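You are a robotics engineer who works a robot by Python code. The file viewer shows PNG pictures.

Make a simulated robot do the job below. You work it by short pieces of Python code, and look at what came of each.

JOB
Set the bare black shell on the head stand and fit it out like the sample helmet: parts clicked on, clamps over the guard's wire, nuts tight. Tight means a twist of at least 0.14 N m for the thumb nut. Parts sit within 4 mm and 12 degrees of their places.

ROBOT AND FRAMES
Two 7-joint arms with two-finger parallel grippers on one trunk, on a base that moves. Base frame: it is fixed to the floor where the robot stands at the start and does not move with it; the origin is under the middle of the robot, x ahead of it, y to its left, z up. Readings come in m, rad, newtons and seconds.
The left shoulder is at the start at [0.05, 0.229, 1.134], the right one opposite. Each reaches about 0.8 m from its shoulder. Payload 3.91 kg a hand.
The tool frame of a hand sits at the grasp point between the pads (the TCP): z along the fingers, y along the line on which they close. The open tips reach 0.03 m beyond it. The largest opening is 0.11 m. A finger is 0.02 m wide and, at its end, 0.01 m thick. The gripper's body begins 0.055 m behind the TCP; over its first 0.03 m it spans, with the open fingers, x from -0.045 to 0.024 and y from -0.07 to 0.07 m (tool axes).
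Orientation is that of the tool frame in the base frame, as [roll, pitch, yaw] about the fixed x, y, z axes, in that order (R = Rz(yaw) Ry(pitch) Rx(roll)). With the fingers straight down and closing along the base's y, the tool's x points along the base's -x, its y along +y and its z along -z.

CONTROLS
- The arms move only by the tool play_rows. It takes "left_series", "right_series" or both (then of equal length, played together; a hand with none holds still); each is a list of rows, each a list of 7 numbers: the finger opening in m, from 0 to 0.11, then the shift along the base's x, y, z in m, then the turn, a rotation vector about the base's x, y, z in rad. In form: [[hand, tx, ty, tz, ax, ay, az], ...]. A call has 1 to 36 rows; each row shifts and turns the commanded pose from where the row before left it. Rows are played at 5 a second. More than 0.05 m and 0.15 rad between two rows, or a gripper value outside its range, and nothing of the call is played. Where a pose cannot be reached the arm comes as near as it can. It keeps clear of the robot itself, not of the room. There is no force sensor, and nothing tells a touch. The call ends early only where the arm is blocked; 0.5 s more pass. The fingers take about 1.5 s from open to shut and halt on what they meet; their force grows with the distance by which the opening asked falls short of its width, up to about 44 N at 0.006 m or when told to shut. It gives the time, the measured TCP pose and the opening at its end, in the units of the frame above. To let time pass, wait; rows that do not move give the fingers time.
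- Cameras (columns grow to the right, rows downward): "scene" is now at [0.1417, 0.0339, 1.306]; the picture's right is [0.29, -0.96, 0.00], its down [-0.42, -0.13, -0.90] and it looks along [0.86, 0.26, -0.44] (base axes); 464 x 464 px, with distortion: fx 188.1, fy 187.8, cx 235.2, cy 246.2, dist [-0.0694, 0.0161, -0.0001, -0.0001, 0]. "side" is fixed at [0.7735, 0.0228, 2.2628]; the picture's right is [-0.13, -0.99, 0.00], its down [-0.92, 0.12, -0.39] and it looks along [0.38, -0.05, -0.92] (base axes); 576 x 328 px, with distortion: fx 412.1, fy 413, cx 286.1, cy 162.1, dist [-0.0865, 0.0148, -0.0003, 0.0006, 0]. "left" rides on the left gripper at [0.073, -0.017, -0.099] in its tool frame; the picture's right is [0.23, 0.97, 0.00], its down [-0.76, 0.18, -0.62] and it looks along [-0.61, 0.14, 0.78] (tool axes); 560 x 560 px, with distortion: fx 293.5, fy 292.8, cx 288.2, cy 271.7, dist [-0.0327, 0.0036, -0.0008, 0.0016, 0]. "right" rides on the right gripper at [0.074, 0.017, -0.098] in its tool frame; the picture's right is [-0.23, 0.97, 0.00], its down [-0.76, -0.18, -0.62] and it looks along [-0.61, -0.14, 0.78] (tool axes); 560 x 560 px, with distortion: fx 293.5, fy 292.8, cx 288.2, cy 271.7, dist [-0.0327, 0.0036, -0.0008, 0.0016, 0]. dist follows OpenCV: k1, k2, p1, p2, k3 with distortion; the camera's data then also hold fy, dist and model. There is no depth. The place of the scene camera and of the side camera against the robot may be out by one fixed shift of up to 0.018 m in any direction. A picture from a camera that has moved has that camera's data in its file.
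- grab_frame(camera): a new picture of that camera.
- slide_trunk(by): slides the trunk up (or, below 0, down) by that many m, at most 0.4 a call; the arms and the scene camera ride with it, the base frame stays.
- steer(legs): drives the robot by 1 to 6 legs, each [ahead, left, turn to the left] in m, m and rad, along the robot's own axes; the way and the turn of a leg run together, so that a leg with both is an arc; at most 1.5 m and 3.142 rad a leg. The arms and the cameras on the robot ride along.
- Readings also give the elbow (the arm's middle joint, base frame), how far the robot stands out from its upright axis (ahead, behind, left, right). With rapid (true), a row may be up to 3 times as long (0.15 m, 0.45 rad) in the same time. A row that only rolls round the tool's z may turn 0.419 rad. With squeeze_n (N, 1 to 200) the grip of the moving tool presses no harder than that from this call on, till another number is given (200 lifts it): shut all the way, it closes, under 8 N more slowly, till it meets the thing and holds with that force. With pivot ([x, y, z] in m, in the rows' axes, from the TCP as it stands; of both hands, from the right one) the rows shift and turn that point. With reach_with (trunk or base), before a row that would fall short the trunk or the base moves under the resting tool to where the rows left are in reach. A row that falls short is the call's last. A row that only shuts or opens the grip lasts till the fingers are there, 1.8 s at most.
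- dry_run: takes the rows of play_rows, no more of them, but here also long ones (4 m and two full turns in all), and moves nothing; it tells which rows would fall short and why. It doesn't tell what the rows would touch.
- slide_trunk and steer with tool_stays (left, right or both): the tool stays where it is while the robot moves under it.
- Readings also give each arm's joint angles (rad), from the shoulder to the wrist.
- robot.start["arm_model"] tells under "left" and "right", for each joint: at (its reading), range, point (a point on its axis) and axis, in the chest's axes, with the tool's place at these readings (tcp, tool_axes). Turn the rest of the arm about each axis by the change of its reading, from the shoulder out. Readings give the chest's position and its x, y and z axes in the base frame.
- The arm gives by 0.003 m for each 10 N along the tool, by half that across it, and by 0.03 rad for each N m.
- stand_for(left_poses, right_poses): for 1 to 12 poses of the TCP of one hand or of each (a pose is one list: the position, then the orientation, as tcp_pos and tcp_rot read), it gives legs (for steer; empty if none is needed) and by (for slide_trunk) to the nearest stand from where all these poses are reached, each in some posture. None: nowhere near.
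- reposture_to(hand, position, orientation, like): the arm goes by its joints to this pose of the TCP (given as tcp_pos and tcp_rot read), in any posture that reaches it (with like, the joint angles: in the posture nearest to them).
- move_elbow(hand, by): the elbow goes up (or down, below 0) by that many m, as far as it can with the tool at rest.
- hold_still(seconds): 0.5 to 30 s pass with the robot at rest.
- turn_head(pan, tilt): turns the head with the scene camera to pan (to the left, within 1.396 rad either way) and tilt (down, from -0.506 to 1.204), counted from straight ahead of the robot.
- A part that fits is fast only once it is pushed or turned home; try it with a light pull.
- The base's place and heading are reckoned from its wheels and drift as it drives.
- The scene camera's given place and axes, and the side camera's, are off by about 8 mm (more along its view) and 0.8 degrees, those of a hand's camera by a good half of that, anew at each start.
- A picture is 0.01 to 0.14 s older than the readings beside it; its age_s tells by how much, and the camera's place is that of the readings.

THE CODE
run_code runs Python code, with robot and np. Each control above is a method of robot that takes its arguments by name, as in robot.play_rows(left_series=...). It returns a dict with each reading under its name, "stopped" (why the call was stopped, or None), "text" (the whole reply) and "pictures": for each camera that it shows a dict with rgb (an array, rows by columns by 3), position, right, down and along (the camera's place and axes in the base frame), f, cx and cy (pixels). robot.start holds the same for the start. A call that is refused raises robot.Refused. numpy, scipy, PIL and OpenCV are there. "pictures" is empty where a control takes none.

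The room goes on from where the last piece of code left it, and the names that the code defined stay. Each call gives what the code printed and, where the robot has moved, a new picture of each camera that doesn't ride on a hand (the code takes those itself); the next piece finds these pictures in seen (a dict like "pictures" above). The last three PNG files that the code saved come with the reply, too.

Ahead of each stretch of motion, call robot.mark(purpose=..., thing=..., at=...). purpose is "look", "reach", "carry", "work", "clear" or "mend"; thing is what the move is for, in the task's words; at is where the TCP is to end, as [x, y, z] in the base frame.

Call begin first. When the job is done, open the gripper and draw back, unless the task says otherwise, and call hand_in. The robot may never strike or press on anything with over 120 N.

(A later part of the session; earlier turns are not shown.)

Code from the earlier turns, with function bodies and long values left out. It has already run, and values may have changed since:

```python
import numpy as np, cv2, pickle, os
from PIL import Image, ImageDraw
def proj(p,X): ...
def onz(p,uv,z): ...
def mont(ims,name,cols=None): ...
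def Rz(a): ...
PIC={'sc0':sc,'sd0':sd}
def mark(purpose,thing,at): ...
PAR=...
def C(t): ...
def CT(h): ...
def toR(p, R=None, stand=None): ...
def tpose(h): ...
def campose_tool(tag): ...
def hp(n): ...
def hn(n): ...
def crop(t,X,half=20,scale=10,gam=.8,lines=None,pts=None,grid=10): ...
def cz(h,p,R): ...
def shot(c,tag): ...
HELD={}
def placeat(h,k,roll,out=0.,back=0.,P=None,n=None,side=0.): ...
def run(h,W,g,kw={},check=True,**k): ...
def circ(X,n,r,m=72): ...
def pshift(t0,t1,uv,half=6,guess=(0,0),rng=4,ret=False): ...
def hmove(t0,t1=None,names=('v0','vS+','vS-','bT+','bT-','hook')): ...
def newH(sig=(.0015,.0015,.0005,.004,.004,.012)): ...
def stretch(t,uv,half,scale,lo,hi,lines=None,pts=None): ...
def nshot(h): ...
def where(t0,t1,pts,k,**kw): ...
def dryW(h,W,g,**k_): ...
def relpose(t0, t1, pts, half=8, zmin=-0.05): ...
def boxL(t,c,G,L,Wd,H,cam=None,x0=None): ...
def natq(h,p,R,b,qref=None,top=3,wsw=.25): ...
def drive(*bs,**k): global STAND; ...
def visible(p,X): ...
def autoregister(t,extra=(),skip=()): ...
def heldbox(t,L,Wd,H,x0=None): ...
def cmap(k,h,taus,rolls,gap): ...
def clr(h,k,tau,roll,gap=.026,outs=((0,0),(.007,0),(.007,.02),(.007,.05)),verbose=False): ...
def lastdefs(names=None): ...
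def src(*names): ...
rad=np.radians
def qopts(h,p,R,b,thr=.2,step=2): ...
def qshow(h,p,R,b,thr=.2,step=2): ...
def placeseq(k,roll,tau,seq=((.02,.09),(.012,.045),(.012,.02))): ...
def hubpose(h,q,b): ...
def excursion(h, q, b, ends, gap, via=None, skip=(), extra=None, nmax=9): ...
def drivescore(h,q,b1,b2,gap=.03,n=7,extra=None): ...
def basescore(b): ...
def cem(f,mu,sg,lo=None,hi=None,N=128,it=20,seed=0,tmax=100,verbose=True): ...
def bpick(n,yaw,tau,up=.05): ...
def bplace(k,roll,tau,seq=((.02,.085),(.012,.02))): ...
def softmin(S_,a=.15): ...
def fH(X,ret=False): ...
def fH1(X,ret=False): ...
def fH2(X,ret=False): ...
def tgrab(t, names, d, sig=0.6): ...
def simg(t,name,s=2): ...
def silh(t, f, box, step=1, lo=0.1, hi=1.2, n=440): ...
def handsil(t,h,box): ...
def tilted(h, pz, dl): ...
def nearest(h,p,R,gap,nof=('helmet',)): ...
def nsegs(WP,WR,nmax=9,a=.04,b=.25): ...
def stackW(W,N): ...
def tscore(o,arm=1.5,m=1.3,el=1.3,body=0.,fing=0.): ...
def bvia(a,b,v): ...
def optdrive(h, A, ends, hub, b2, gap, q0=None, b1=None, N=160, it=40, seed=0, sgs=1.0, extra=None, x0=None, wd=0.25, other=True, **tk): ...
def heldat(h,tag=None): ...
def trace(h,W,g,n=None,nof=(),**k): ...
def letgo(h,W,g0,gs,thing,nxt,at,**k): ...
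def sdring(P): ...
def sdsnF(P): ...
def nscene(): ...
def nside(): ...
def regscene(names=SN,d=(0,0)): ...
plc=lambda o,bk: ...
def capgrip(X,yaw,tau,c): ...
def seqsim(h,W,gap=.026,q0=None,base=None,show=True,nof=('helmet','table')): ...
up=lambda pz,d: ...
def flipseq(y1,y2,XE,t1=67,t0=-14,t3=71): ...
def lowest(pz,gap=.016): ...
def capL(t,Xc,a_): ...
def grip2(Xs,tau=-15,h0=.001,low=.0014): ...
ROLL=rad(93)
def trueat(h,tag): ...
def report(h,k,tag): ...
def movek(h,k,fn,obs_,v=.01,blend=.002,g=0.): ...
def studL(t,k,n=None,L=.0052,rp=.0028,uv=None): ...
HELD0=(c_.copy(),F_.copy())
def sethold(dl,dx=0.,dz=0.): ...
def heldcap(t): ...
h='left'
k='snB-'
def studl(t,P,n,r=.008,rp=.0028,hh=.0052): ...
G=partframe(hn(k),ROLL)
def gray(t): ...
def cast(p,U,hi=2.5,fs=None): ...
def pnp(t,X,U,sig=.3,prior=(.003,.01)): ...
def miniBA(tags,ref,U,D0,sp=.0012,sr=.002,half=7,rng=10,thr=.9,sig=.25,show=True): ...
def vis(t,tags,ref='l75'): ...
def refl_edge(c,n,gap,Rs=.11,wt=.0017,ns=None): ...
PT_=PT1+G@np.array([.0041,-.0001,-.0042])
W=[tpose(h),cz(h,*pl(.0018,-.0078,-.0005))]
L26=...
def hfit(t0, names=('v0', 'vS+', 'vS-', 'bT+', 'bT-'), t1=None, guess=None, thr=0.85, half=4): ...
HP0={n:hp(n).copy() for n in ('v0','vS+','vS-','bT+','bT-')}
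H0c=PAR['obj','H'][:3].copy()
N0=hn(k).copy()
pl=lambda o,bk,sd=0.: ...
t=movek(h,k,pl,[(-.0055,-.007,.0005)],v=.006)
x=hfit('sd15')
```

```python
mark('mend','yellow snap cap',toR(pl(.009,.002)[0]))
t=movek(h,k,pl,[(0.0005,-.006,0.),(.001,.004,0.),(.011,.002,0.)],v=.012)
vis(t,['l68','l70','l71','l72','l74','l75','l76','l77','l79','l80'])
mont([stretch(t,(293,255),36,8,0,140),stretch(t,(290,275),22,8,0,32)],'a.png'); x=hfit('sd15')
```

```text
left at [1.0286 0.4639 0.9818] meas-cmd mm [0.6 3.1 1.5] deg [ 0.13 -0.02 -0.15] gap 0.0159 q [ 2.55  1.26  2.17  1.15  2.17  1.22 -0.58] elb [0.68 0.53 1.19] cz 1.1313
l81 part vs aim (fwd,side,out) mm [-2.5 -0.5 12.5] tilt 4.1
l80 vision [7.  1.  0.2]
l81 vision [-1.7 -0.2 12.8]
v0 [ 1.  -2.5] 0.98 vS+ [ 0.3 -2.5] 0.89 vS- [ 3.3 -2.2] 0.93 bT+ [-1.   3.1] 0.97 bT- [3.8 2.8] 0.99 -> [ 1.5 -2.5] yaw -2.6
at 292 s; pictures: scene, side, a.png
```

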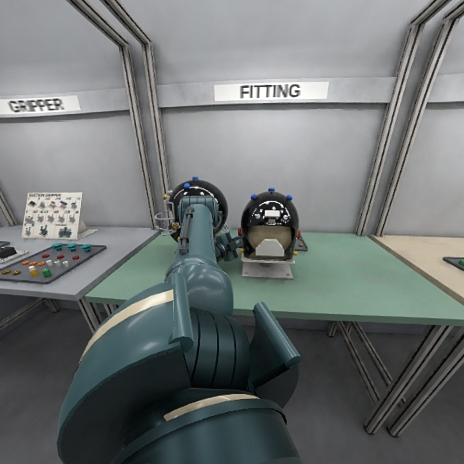

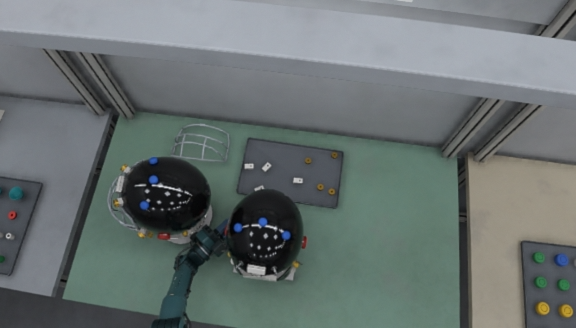

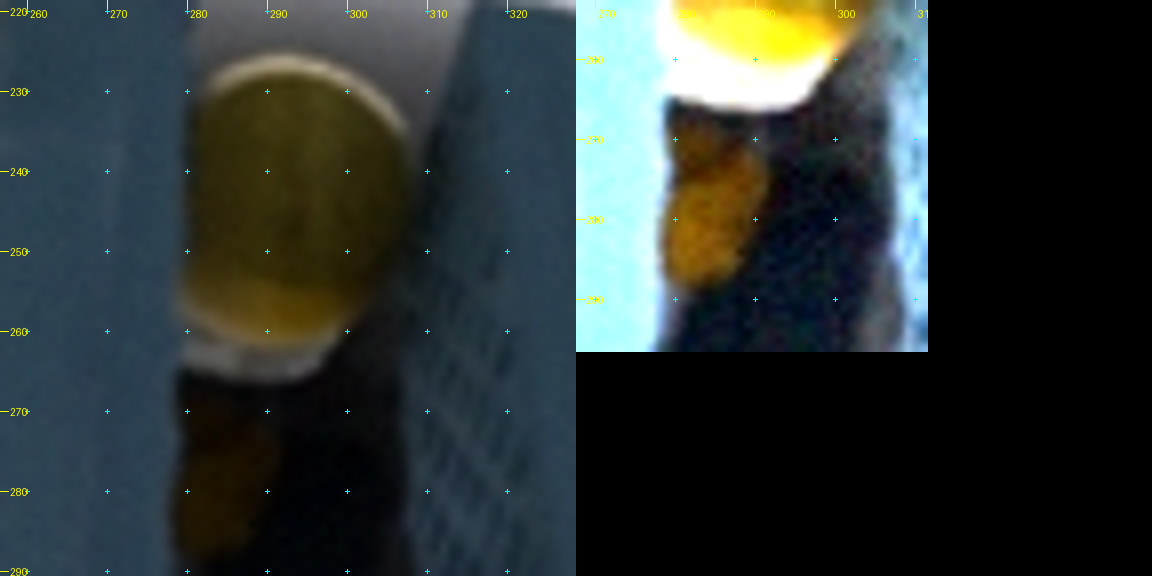

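```python
t=movek(h,k,pl,[(.011,-.0075,0.),(.001,-.008,0.)],v=.012)
vis(t,['l68','l70','l71','l72','l74','l75','l76','l77','l80','l81'])
Hn=HELD[h]; HELD[h]=HELD0; a_=stretch(t,(293,255),36,8,0,140,lines=heldcap(t)); HELD[h]=Hn
mont([stretch(t,(293,255),36,8,0,140),a_,stretch(t,(290,275),22,8,0,32)],'a.png'); x=hfit('sd15')
```

```text
left at [1.0331 0.4508 0.9832] meas-cmd mm [-0.6  2.3 -0.9] deg [ 0.05 -0.02  0.1 ] gap 0.0159 q [ 2.55  1.25  2.21  1.15  2.17  1.18 -0.61] elb [0.68 0.53 1.19] cz 1.1313
l82 part vs aim (fwd,side,out) mm [7.2 0.1 4.1] tilt 4.3
l81 vision [-1.7 -0.2 12.7]
l82 vision [6.9 0.1 4.4]
v0 [ 0.3 -3.5] 0.98 vS+ [ 0.2 -3.1] 0.75 vS- [ 3.9 -1.6] 0.84 bT+ [-3.6  5.1] 0.98 bT- [5. 4.] 0.98 -> [ 0.7 -3.9] yaw -4.8
at 293 s; pictures: scene, side, a.png
```

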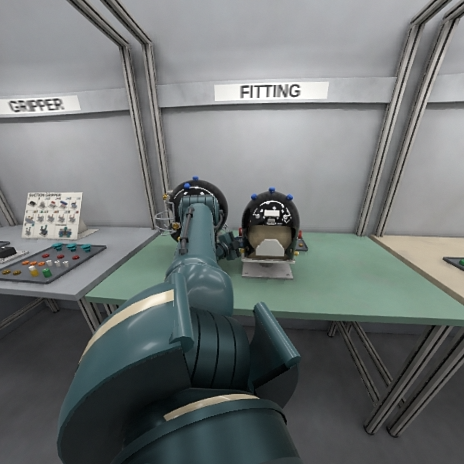

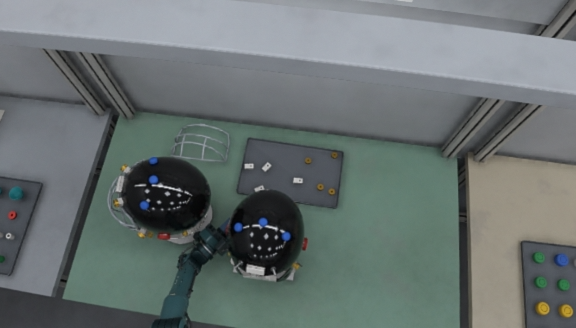

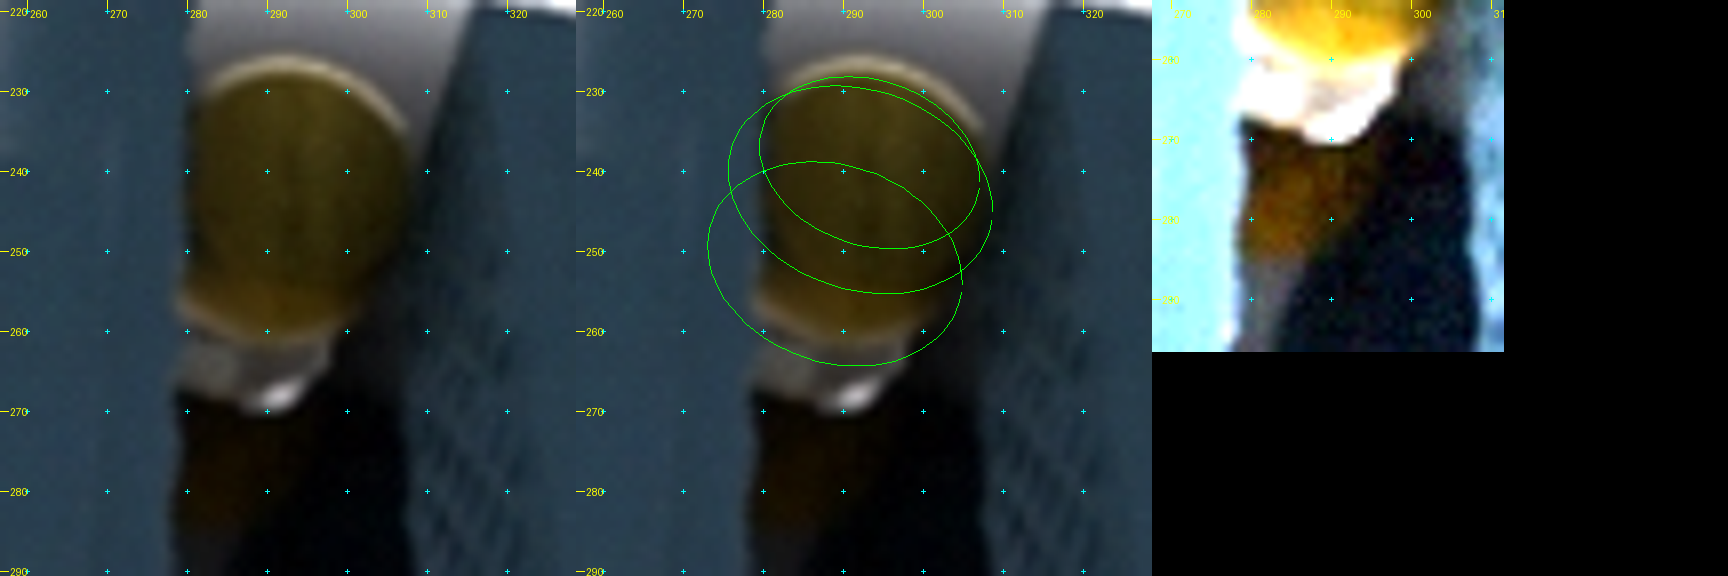

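```python
ts=nscene(); td=nside(); tr_=nshot('right'); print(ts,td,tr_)
X=hp('snF-')
a=crop(ts,X,28,16,.6,pts=[proj(C(ts),X),proj(C(ts),hp('ear-')),proj(C(ts),hp('bS-')),proj(C(ts),hp('bSt-'))]); b=crop(td,X,28,16,.6,pts=[proj(C(td),X),proj(C(td),hp('ear-')),proj(C(td),hp('bS-')),proj(C(td),hp('bSt-'))])
mont([a,b],'a.png'); simg(tr_,'b.png',1.5)
p,R=campose_tool('l82')
for n in ['snB-','snF-','ear-','bS-','bSt-']: print(n,(R.T@(hp(n)-p)*1e3).round(1))
src('handpts')
```

```text
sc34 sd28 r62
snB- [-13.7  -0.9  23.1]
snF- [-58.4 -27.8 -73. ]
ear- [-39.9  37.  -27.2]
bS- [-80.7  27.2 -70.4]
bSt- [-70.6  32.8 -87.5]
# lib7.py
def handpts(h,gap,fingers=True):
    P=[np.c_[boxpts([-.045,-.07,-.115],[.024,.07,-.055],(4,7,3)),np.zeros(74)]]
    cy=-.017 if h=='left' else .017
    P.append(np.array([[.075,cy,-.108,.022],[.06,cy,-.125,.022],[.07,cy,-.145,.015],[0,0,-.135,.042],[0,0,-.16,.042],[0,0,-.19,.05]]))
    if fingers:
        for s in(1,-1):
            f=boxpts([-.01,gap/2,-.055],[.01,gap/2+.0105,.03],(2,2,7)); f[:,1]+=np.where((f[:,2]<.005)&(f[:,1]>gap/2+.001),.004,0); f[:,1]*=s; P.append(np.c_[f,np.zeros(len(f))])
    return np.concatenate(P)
at 293 s; pictures: a.png, b.png
```

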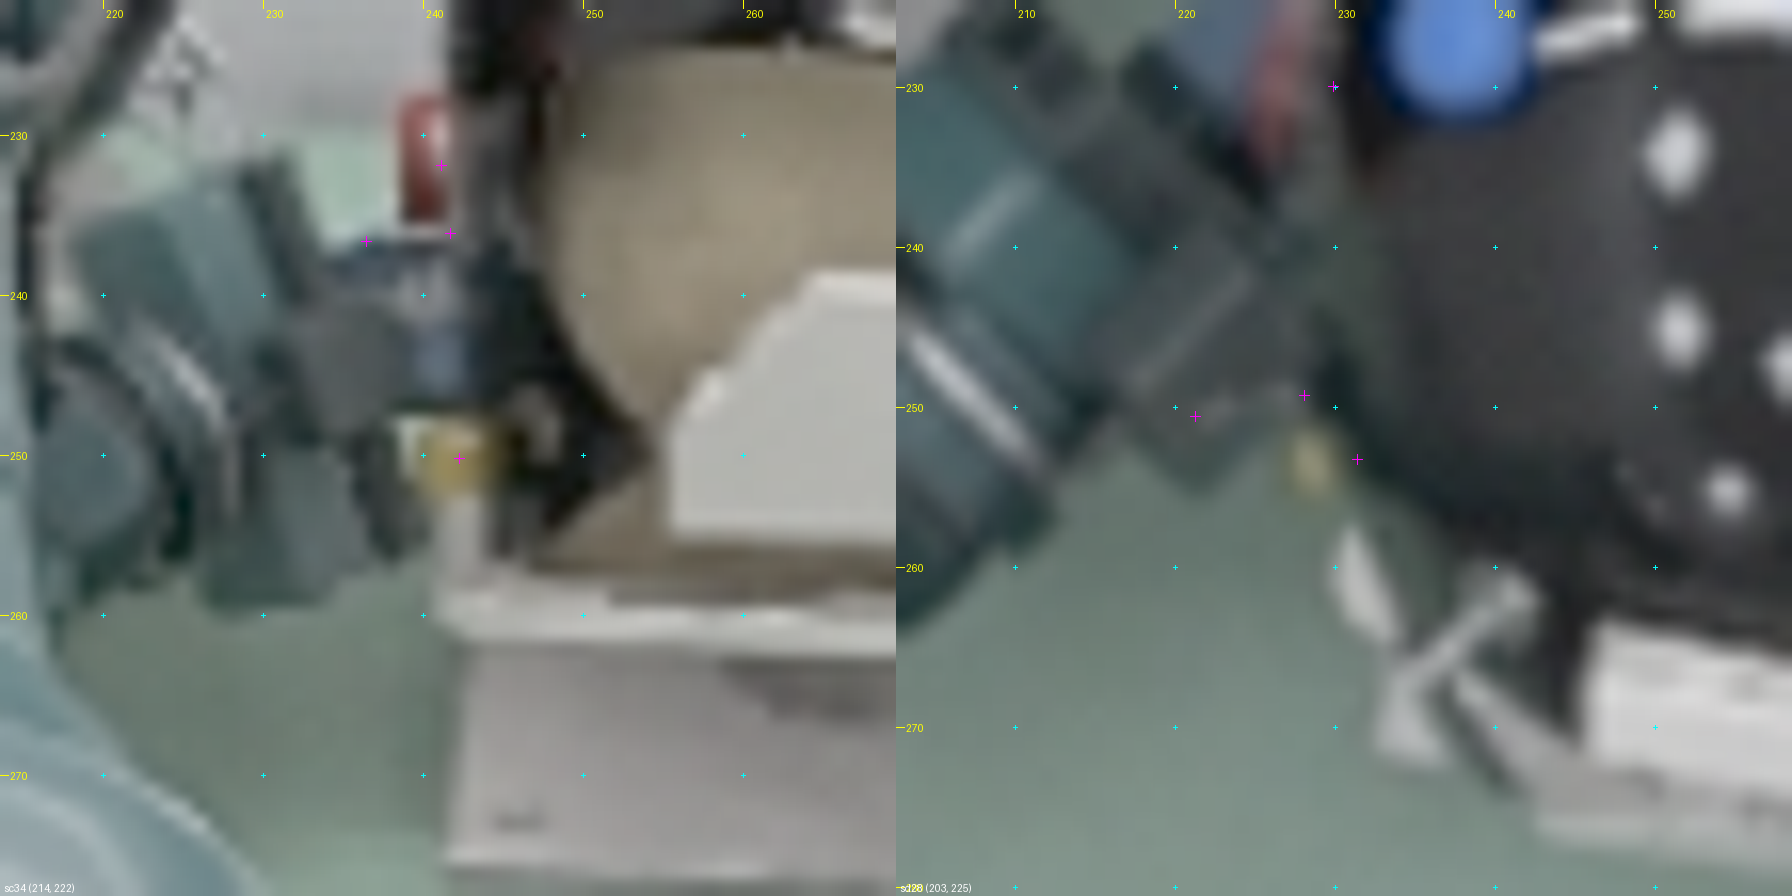

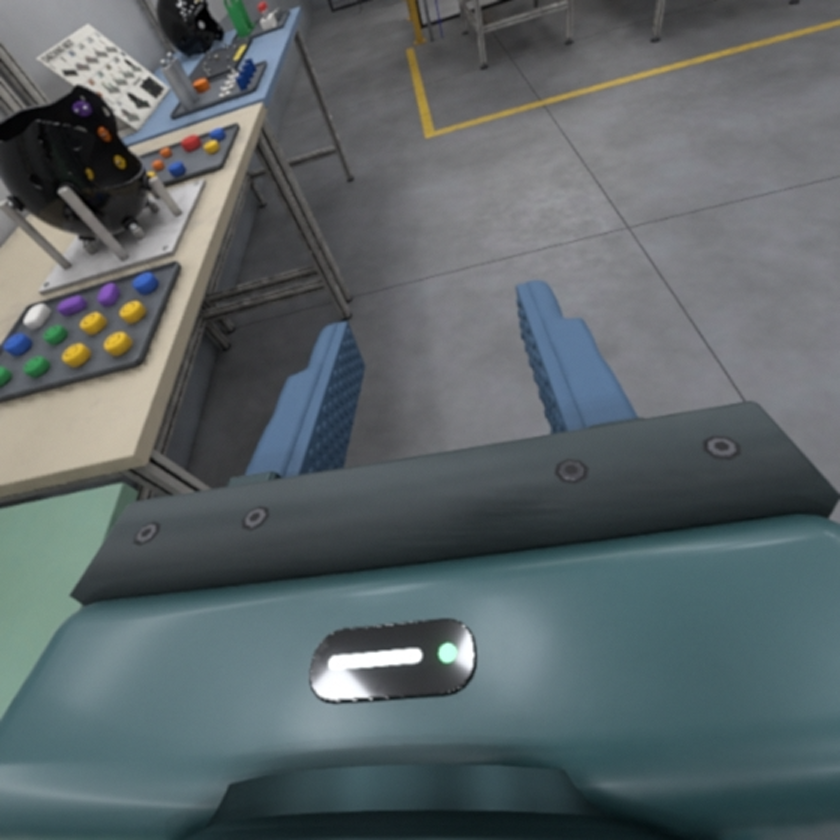

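```python
N1=Rz(rad(-2.5))@N0
pl1=lambda o,bk,sd=0.:(lambda c,R:(c-R@HELD[h][0],R))(PT_+N0*o-G[:,0]*bk+G[:,1]*sd,Rz(rad(-2.5))@pl(0,0)[1])
for o,bk in [(.004,-.007),(0,-.007),(-.003,-.007),(.010,-.004)]: print(nearest(h,*pl1(o,bk),.0154))
mark('work','yellow snap cap',toR(pl1(0,-.007)[0]))
t=movek(h,k,pl1,[(-.002,-.007,0.),(-.0125,-.007,0.)],v=.008)
vis(t,['l68','l70','l71','l72','l74','l75','l77','l80','l81','l82'])
Hn=HELD[h]; HELD[h]=HELD0; a_=stretch(t,(293,255),36,8,0,140,lines=heldcap(t)); HELD[h]=Hn
mont([stretch(t,(293,255),36,8,0,140),a_,stretch(t,(290,275),22,8,0,32)],'a.png'); x=hfit('sd15')
```

```text
{'table': (27.6, [81, -17, -108]), 'sample': (11.4, [24, 61, -78]), 'helmet': (5.9, [-45, -22, -57])}
{'table': (29.3, [81, -17, -108]), 'sample': (14.1, [24, 61, -78]), 'helmet': (2.6, [-45, -22, -57])}
{'table': (30.5, [81, -17, -108]), 'sample': (16.2, [24, 61, -78]), 'helmet': (1.6, [-45, -22, -57])}
{'table': (25.2, [81, -17, -108]), 'sample': (8.0, [24, 61, -78]), 'helmet': (12.5, [-45, -22, -57])}
left at [1.0299 0.4462 0.9858] meas-cmd mm [ 0.6  7.9 -4. ] deg [0.81 0.22 0.23] gap 0.0162 q [ 2.55  1.24  2.21  1.15  2.13  1.2  -0.59] elb [0.68 0.52 1.2 ] cz 1.1315
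l83 part vs aim (fwd,side,out) mm [ 6.1  1.9 -3. ] tilt 2.4
l82 vision [6.9 0.  4.3]
l83 vision [ 6.1  2.3 -2.7]
v0 [-0.1 -4.2] 0.94 vS+ [ 0.4 -3.1] 0.73 vS- [ 5.  -1.3] 0.80 bT+ [-3.8  5.8] 0.98 bT- [5.2 5.3] 0.98 -> [ 0.6 -4.3] yaw -5.4
at 294 s; pictures: scene, side, a.png
```

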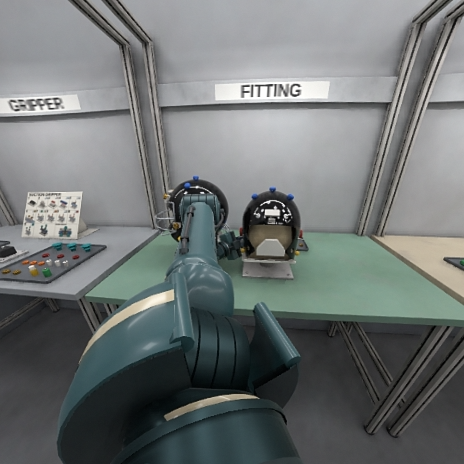

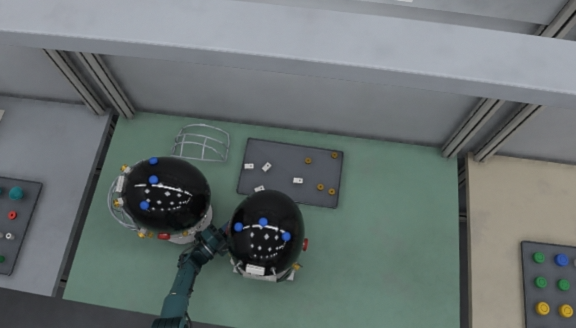

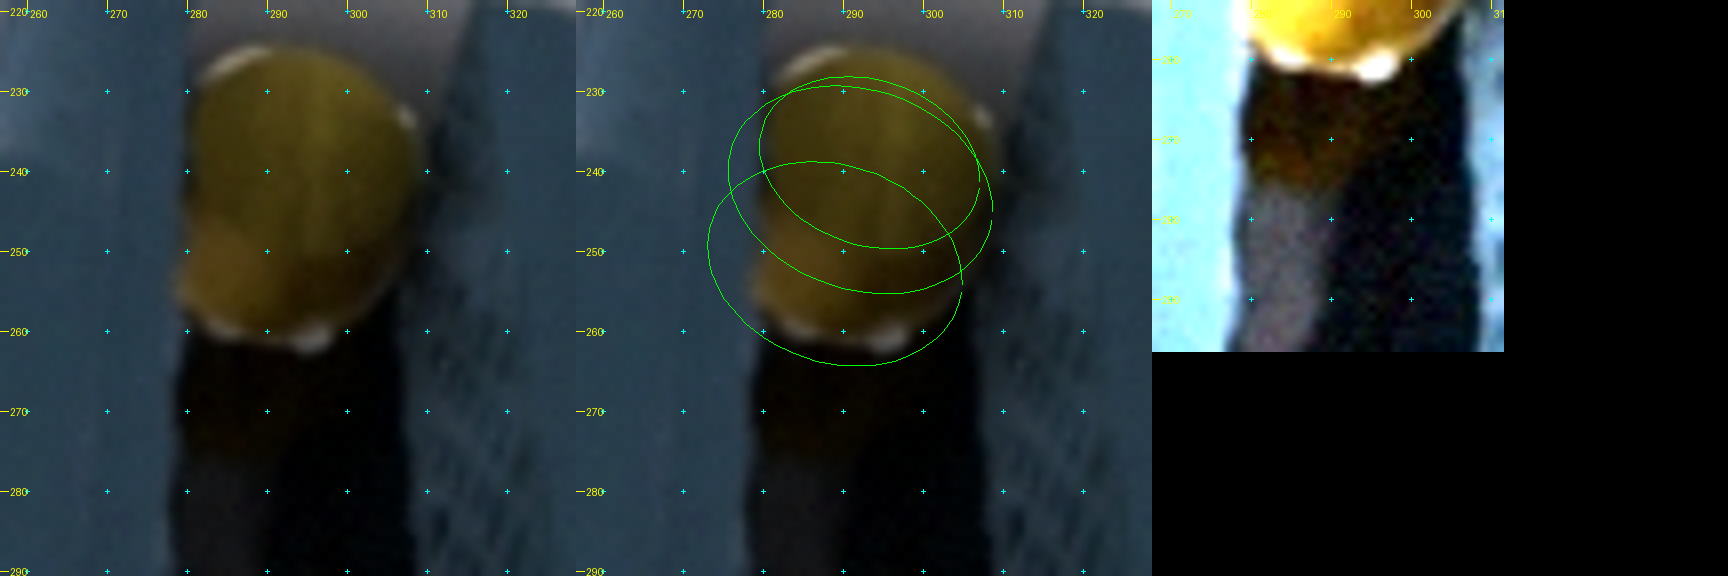

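```python
def capfit(t,edges):
    q=CT('left')
    def model(x):
        n=np.array([np.cos(x[2]),0,-np.sin(x[2])]); c=np.array([x[0],-.0002,x[1]])
        T=proj(q,circ(c+n*.010,n,.007)); B=proj(q,circ(c,n,.0085)); S=proj(q,circ(c+n*.0075,n,.0085))
        return np.array([min(T[:,1].min(),S[:,1].min()),T[:,1].max(),B[:,1].max()]),c,n
    return model
m=capfit(t,None)
for x in [(-.0108,.0273,rad(15.4)),(-.0097,.0296,rad(35)),(-.009,.029,rad(25)),(-.008,.029,rad(25)),(-.009,.030,rad(25))]: print(x,m(x)[0].round(1))
mont([stretch(t_,(293,243),24,14,5,90) for t_ in ('l68','l80','l83')],'a.png')
```

```text
(-0.0108, 0.0273, np.float64(0.26878070480712674)) [228.1 249.7 264.3]
(-0.0097, 0.0296, np.float64(0.6108652381980153)) [226.3 253.5 262.4]
(-0.009, 0.029, np.float64(0.4363323129985824)) [224.5 248.8 261. ]
(-0.008, 0.029, np.float64(0.4363323129985824)) [222.8 247.1 259.4]
(-0.009, 0.03, np.float64(0.4363323129985824)) [223.6 247.6 259.8]
at 294 s; pictures: none, as the robot has not moved
```

View /workdir/runs/start0/a.png

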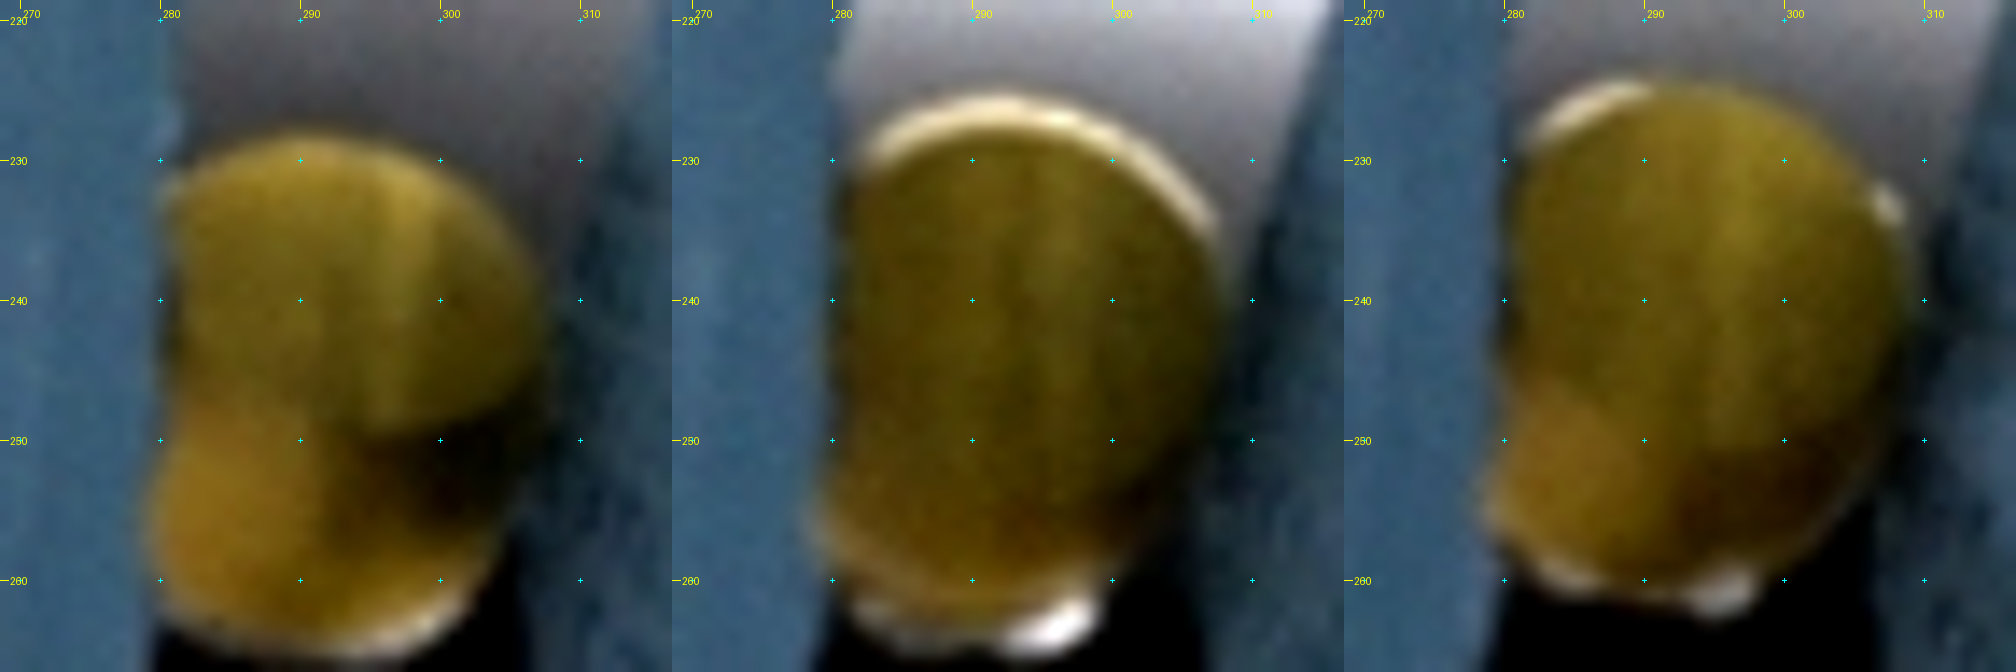

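```python
def plg(o,bk,sd=0.,a=2.5): 
    R=Rz(rad(-a))@pl(0,0)[1]; return PT_+N0*o-G[:,0]*bk+G[:,1]*sd-R@HELD[h][0],R
for x in [(-.001,.007,0,4),(-.003,.007,0,4),(.008,.007,0,4),(.008,.007,0,2.5)]: print(nearest(h,*plg(*x),.0154))
W=[tpose(h)]+[cz(h,*plg(*x)) for x in [(-.0035,-.0065,0,2.5),(-.003,0.,0,3.2),(-.002,.007,0,4)]]
run(h,W,0.,kw=dict(squeeze_n=44),v=.01,blend=.002); t=nshot(h); report(h,k,t)
vis(t,['l68','l70','l71','l72','l74','l75','l77','l80','l81','l83'])
mont([stretch(t,(293,243),24,14,5,90),stretch(t,(290,275),22,8,0,32)],'a.png'); x=hfit('sd15')
```

```text
{'table': (30.4, [81, -17, -108]), 'sample': (15.1, [24, 61, -78]), 'helmet': (6.7, [-45, -22, -57])}
{'table': (31.2, [81, -17, -108]), 'sample': (16.4, [24, 61, -78]), 'helmet': (5.7, [-45, -22, -57])}
{'table': (26.6, [81, -17, -108]), 'sample': (9.2, [24, 61, -78]), 'helmet': (11.7, [-45, -22, -57])}
{'table': (26.6, [81, -17, -108]), 'sample': (11.9, [24, 61, -78]), 'helmet': (10.3, [-45, -22, -57])}
left at [1.0196 0.4545 0.9854] meas-cmd mm [-1.1  1.4 -0.7] deg [0.23 0.23 0.34] gap 0.0153 q [ 2.55  1.24  2.16  1.16  2.13  1.26 -0.56] elb [0.68 0.52 1.2 ] cz 1.1309
l84 part vs aim (fwd,side,out) mm [-5.6  1.  -1.1] tilt 1.0
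l83 vision [ 5.8  2.2 -2.6]
l84 vision [-4.6  0.3 -0.7]
v0 [-1.8 -4.5] 0.92 vS+ [-1.4 -3.9] 0.98 vS- [ 0.2 -4.3] 0.95 bT+ [-1.7 -1.6] 0.99 bT- [ 0.3 -1.4] 0.99 -> [-0.9 -4.2] yaw -1.3
at 295 s; pictures: scene, side, a.png
```

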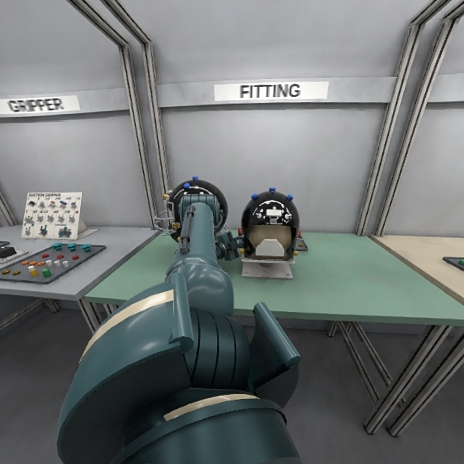

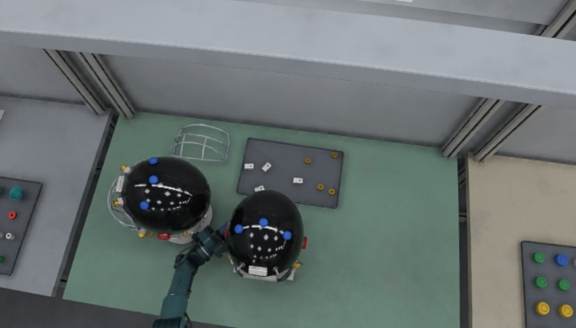

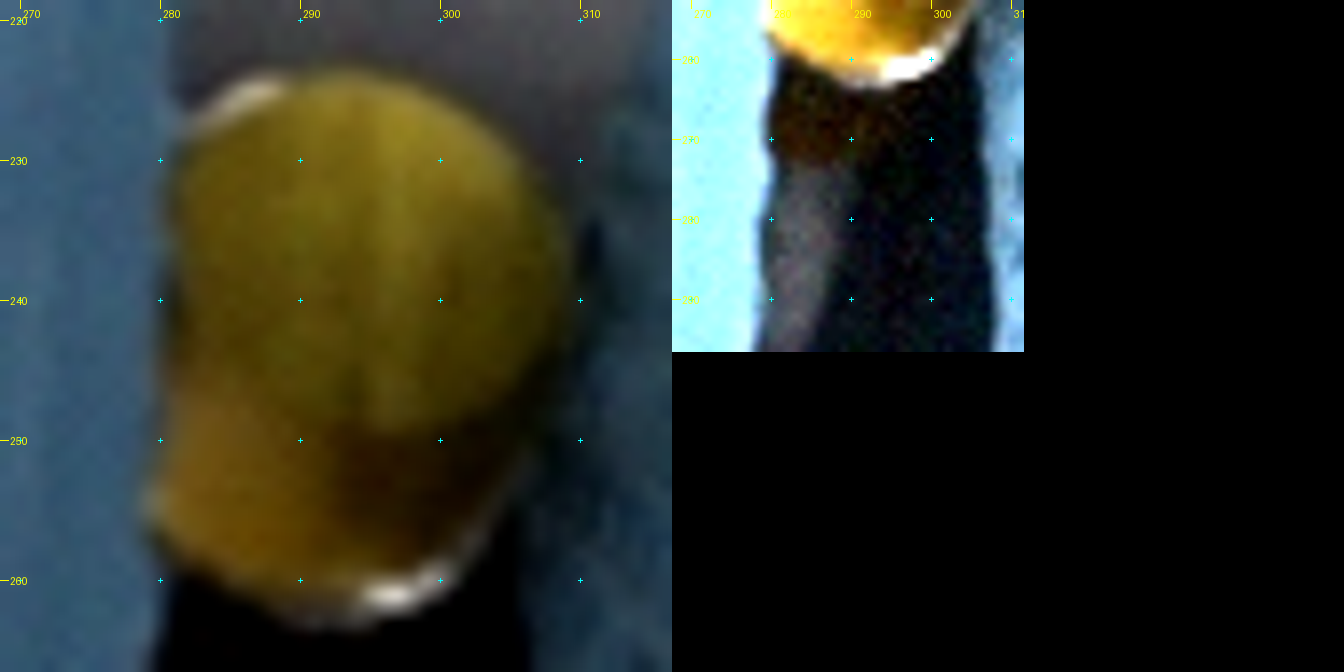

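```python
t=movek(h,k,plg,[(-.0155,.006,.001,4)],v=.01)
vis(t,['l68','l70','l71','l72','l74','l75','l77','l80','l83','l84'])
mont([stretch(t,(293,243),24,14,5,90),stretch(t,(290,275),22,8,0,32)],'a.png'); x=hfit('sd15')
```

```text
left at [1.02   0.4531 0.9869] meas-cmd mm [ 3.2 12.1 -3.9] deg [0.26 0.7  1.66] gap 0.0154 q [ 2.56  1.21  2.15  1.21  2.17  1.25 -0.58] elb [0.68 0.52 1.2 ] cz 1.131
l85 part vs aim (fwd,side,out) mm [-5.   0.8 -1.3] tilt 2.5
l84 vision [-4.7  0.4 -0.8]
l85 vision [-5.3  0.3 -1.2]
v0 [-2.  -4.5] 0.93 vS+ [-1.7 -3.9] 0.98 vS- [-0.3 -4.2] 0.96 bT+ [-2.4 -2.1] 0.99 bT- [ 0.8 -2. ] 0.98 -> [-1.1 -4.4] yaw -1.2
at 295 s; pictures: scene, side, a.png
```

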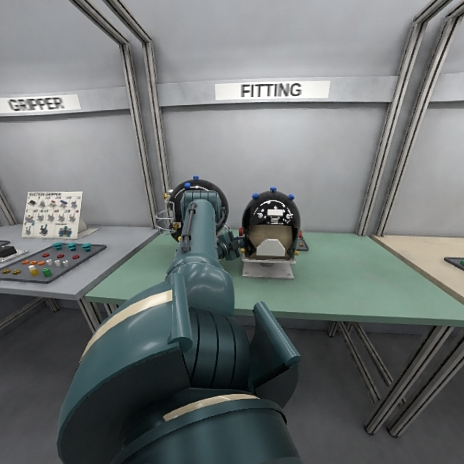

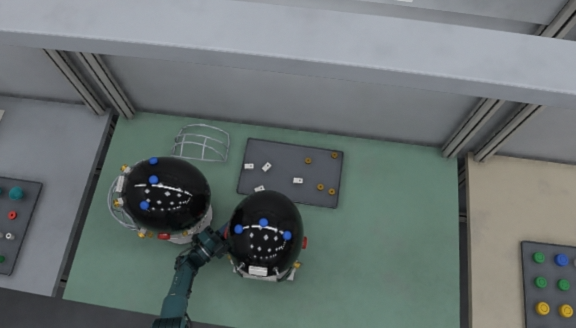

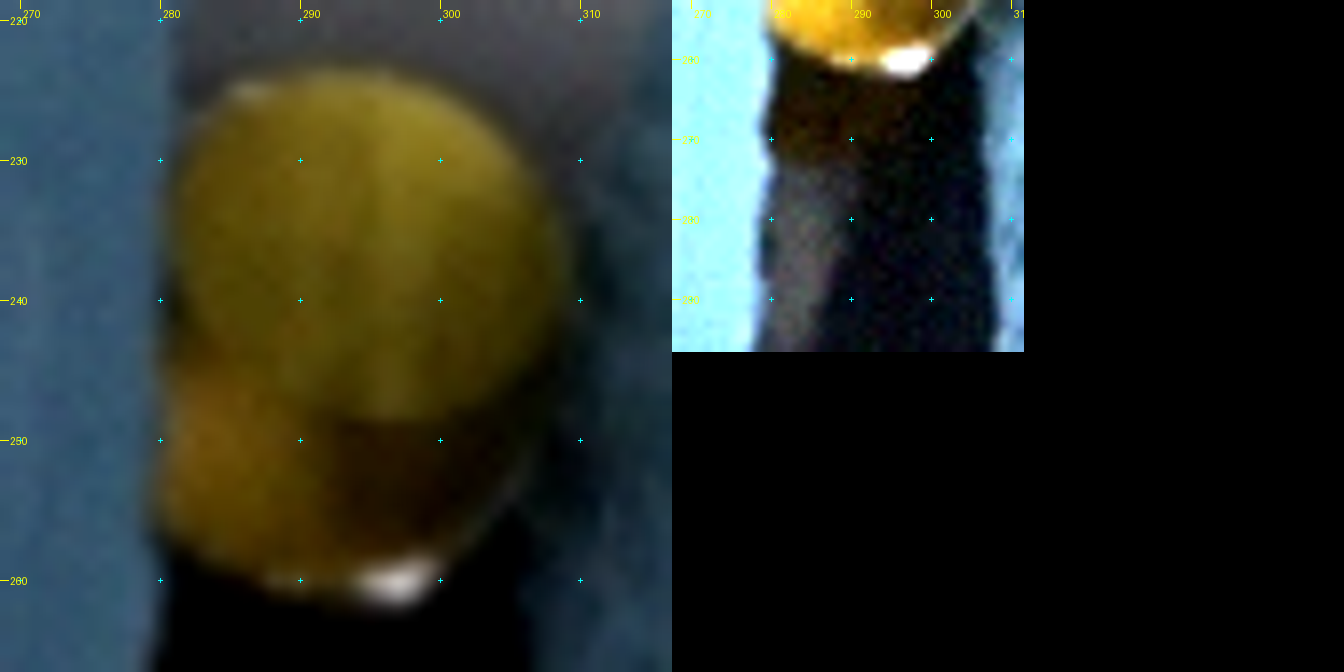

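```python
t=movek(h,k,plg,[(.0085,.005,-.0015,4)],v=.015)
vis(t,['l68','l70','l71','l72','l74','l75','l77','l80','l84','l85'])
mont([stretch(t,(293,243),24,14,5,90),stretch(t,(290,275),22,8,0,32)],'a.png'); x=hfit('sd15')
```

```text
left at [1.0257 0.4628 0.9822] meas-cmd mm [-0.8  1.2 -0.7] deg [ 0.18 -0.08  0.01] gap 0.0153 q [ 2.54  1.28  2.17  1.1   2.1   1.26 -0.52] elb [0.68 0.53 1.19] cz 1.1314
l86 part vs aim (fwd,side,out) mm [-5.5 -0.6  9.4] tilt 0.6
l85 vision [-5.2  0.3 -1.1]
l86 vision [-5.9 -0.1 10.2]
v0 [-0.4 -0.2] 0.99 vS+ [-0.4 -0. ] 0.99 vS- [-0.6 -0.6] 0.99 bT+ [-0.3 -1. ] 0.99 bT- [-0.3 -1.1] 0.99 -> [-0.4 -0.4] yaw 0.2
at 296 s; pictures: scene, side, a.png
```

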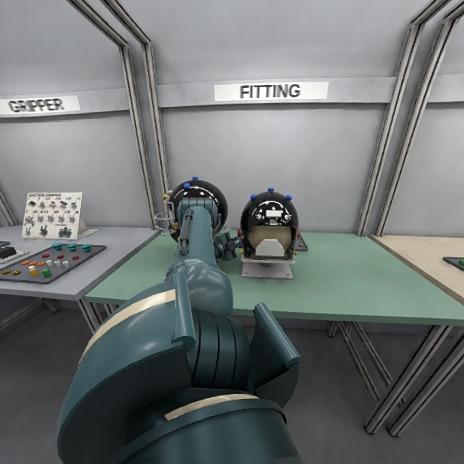

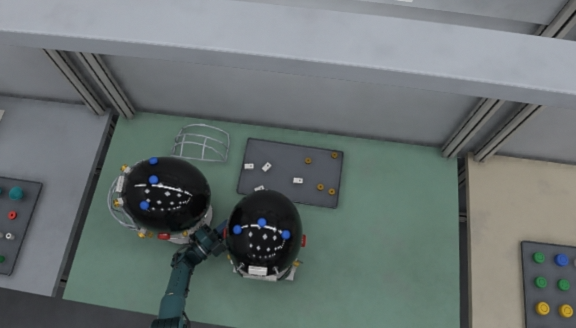

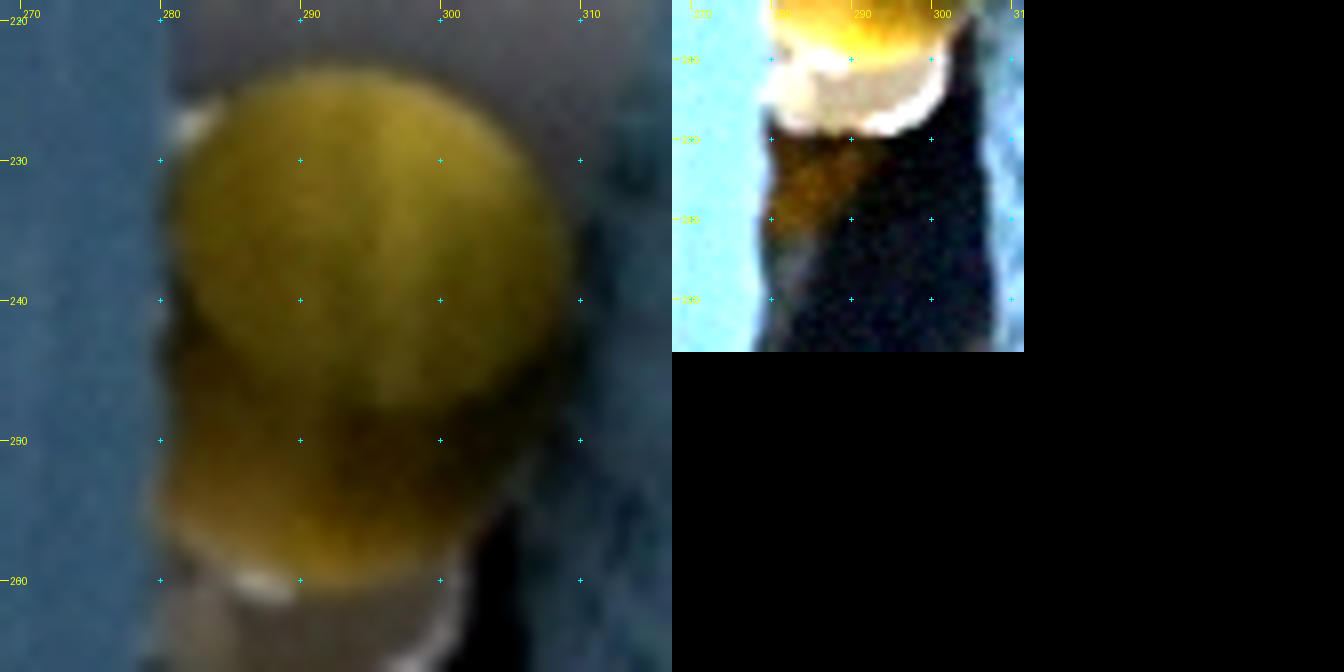

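```python
ims=[]
for i in range(42,56):
    t_='l%d'%i
    if t_ in PIC:
        im=stretch(t_,(293,255),36,5,0,110); ImageDraw.Draw(im).text((5,340),t_,fill=(255,255,255)); ims.append(im)
        p,R=campose_tool(t_); print(t_,'snF-',(R.T@(hp('snF-')-p)*1e3).round(1),'snB-',(R.T@(hp('snB-')-p)*1e3).round(1))
mont(ims,'a.png',5)
```

```text
l42 snF- [-127.3 -232.7  145. ] snB- [ -98.3 -171.5  230.8]
l43 snF- [-42.6 -60.6  52.2] snB- [ -5.1 -40.2 152.9]
l44 snF- [-49.5 -59.4  -7.1] snB- [-11.2 -38.7  93.2]
l45 snF- [-38.  -59.8 -14.4] snB- [ -1.1 -38.9  86.4]
l46 snF- [-42.8 -61.1 -12.7] snB- [ -4.3 -40.4  87.5]
l47 snF- [-45.2 -60.7 -11.8] snB- [ -7.6 -40.5  88.9]
l48 snF- [ -99.1 -440.5  -53.9] snB- [ -26.2 -386.4    7.1]
l49 snF- [-174.2 -263.5  -64.4] snB- [ -74.5 -219.5  -55.2]
l50 snF- [-165.  -263.2 -101.5] snB- [ -65.4 -219.1  -92. ]
l51 snF- [ -69.1 -182.   245.3] snB- [   5.5 -140.7  313.8]
l52 snF- [11.9  0.3 52. ] snB- [ 86.7  40.9 120.6]
l53 snF- [-1.9  0.3 30.3] snB- [ 71.7  40.9 100.2]
l54 snF- [-0.1  0.7 36.1] snB- [ 74.5  41.7 104.8]
l55 snF- [-1.  -0.7 39.3] snB- [ 73.1  39.8 108.8]
at 296 s; pictures: a.png
```

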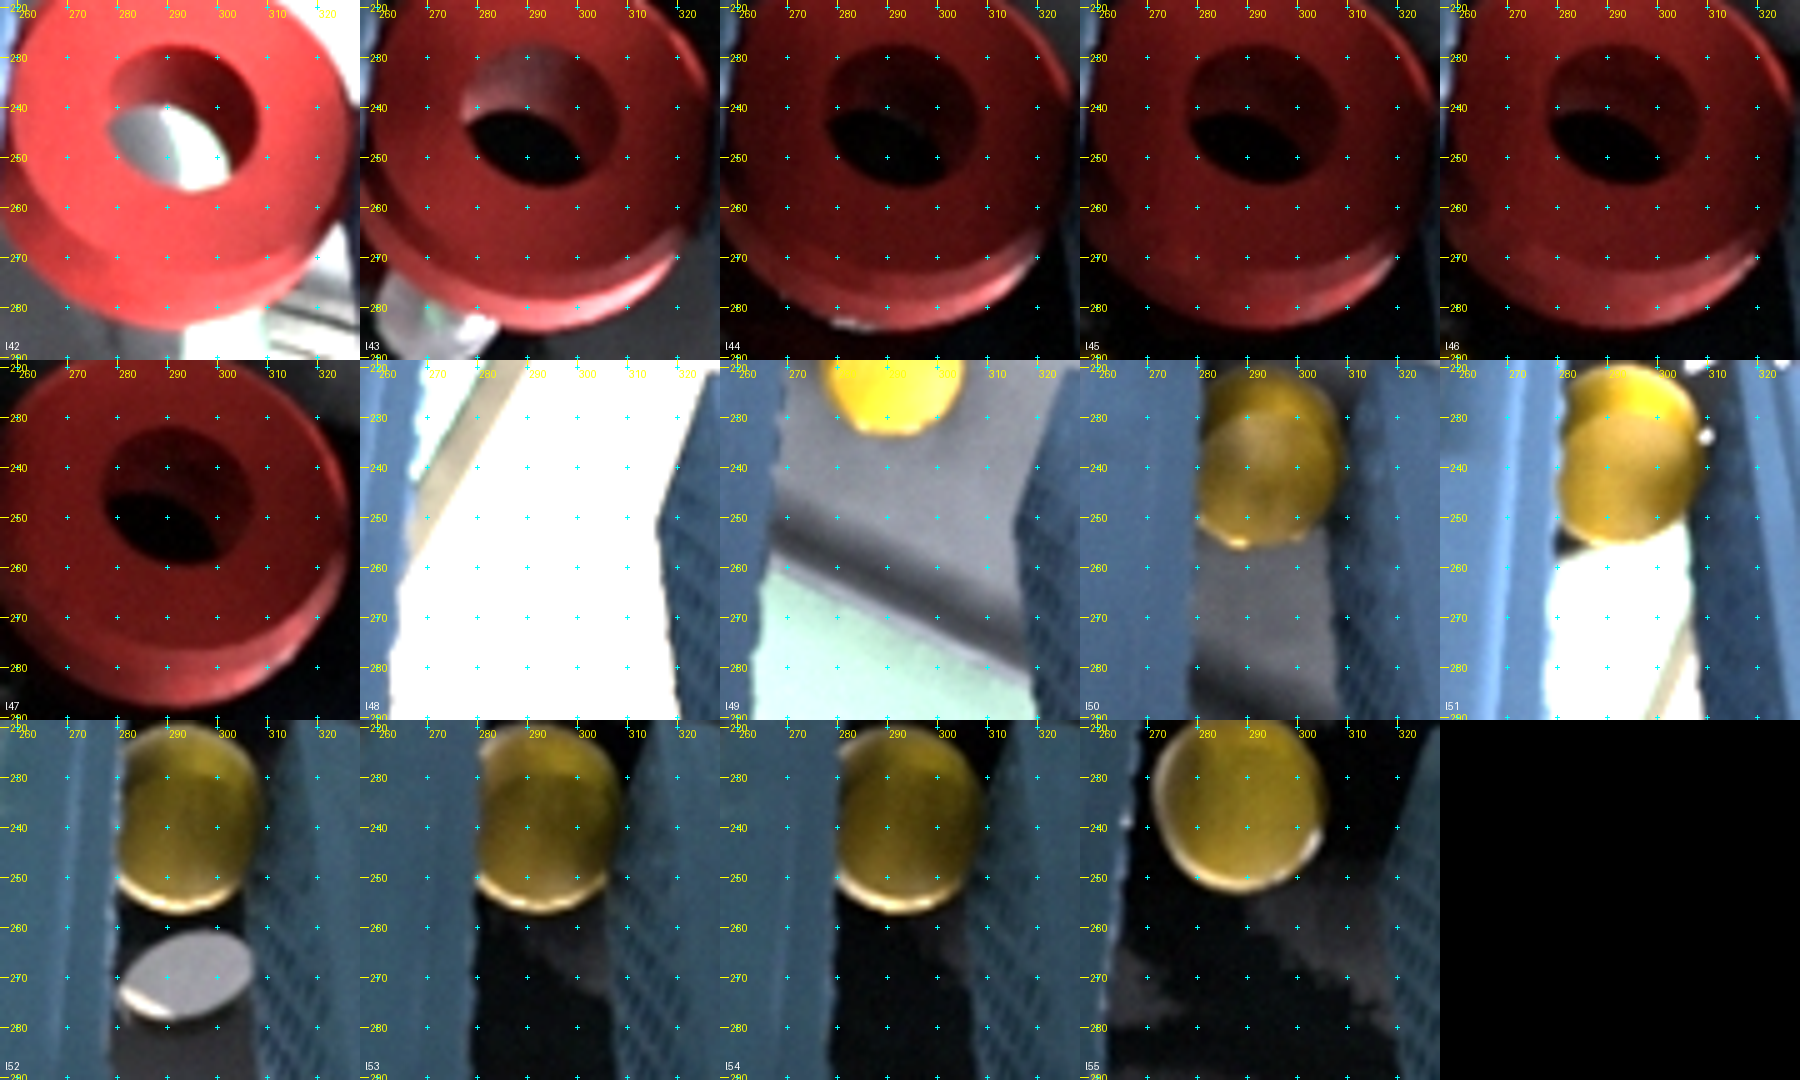

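```python
t=movek(h,k,plg,[(0.,.0048,-.001,3.5),(-.006,.005,0.,3.5),(-.0235,.005,.001,4)],v=.012)
vis(t,['l68','l70','l71','l72','l74','l75','l77','l84','l85','l86'])
mont([stretch(t,(293,243),24,14,5,90),stretch(t,(290,275),22,8,0,32)],'a.png'); x=hfit('sd15')
```

```text
left at [1.0218 0.4498 0.9884] meas-cmd mm [ 6.8 15.9 -5.7] deg [-0.23  1.11  2.92] gap 0.0154 q [ 2.57  1.2   2.15  1.23  2.19  1.23 -0.59] elb [0.68 0.52 1.21] cz 1.1307
l87 part vs aim (fwd,side,out) mm [-2.  -0.8 -3.3] tilt 3.6
l86 vision [-5.9 -0.3 10.3]
l87 vision [-2.4 -0.5 -4. ]
v0 [-3.2 -5.1] 0.97 vS+ [-3.9 -5.1] 0.93 vS- [-2.6 -4.6] 0.98 bT+ [-5.4 -1.8] 0.99 bT- [-2.7 -1.4] 0.99 -> [-3.5 -4.9] yaw -1.5
at 298 s; pictures: scene, side, a.png
```

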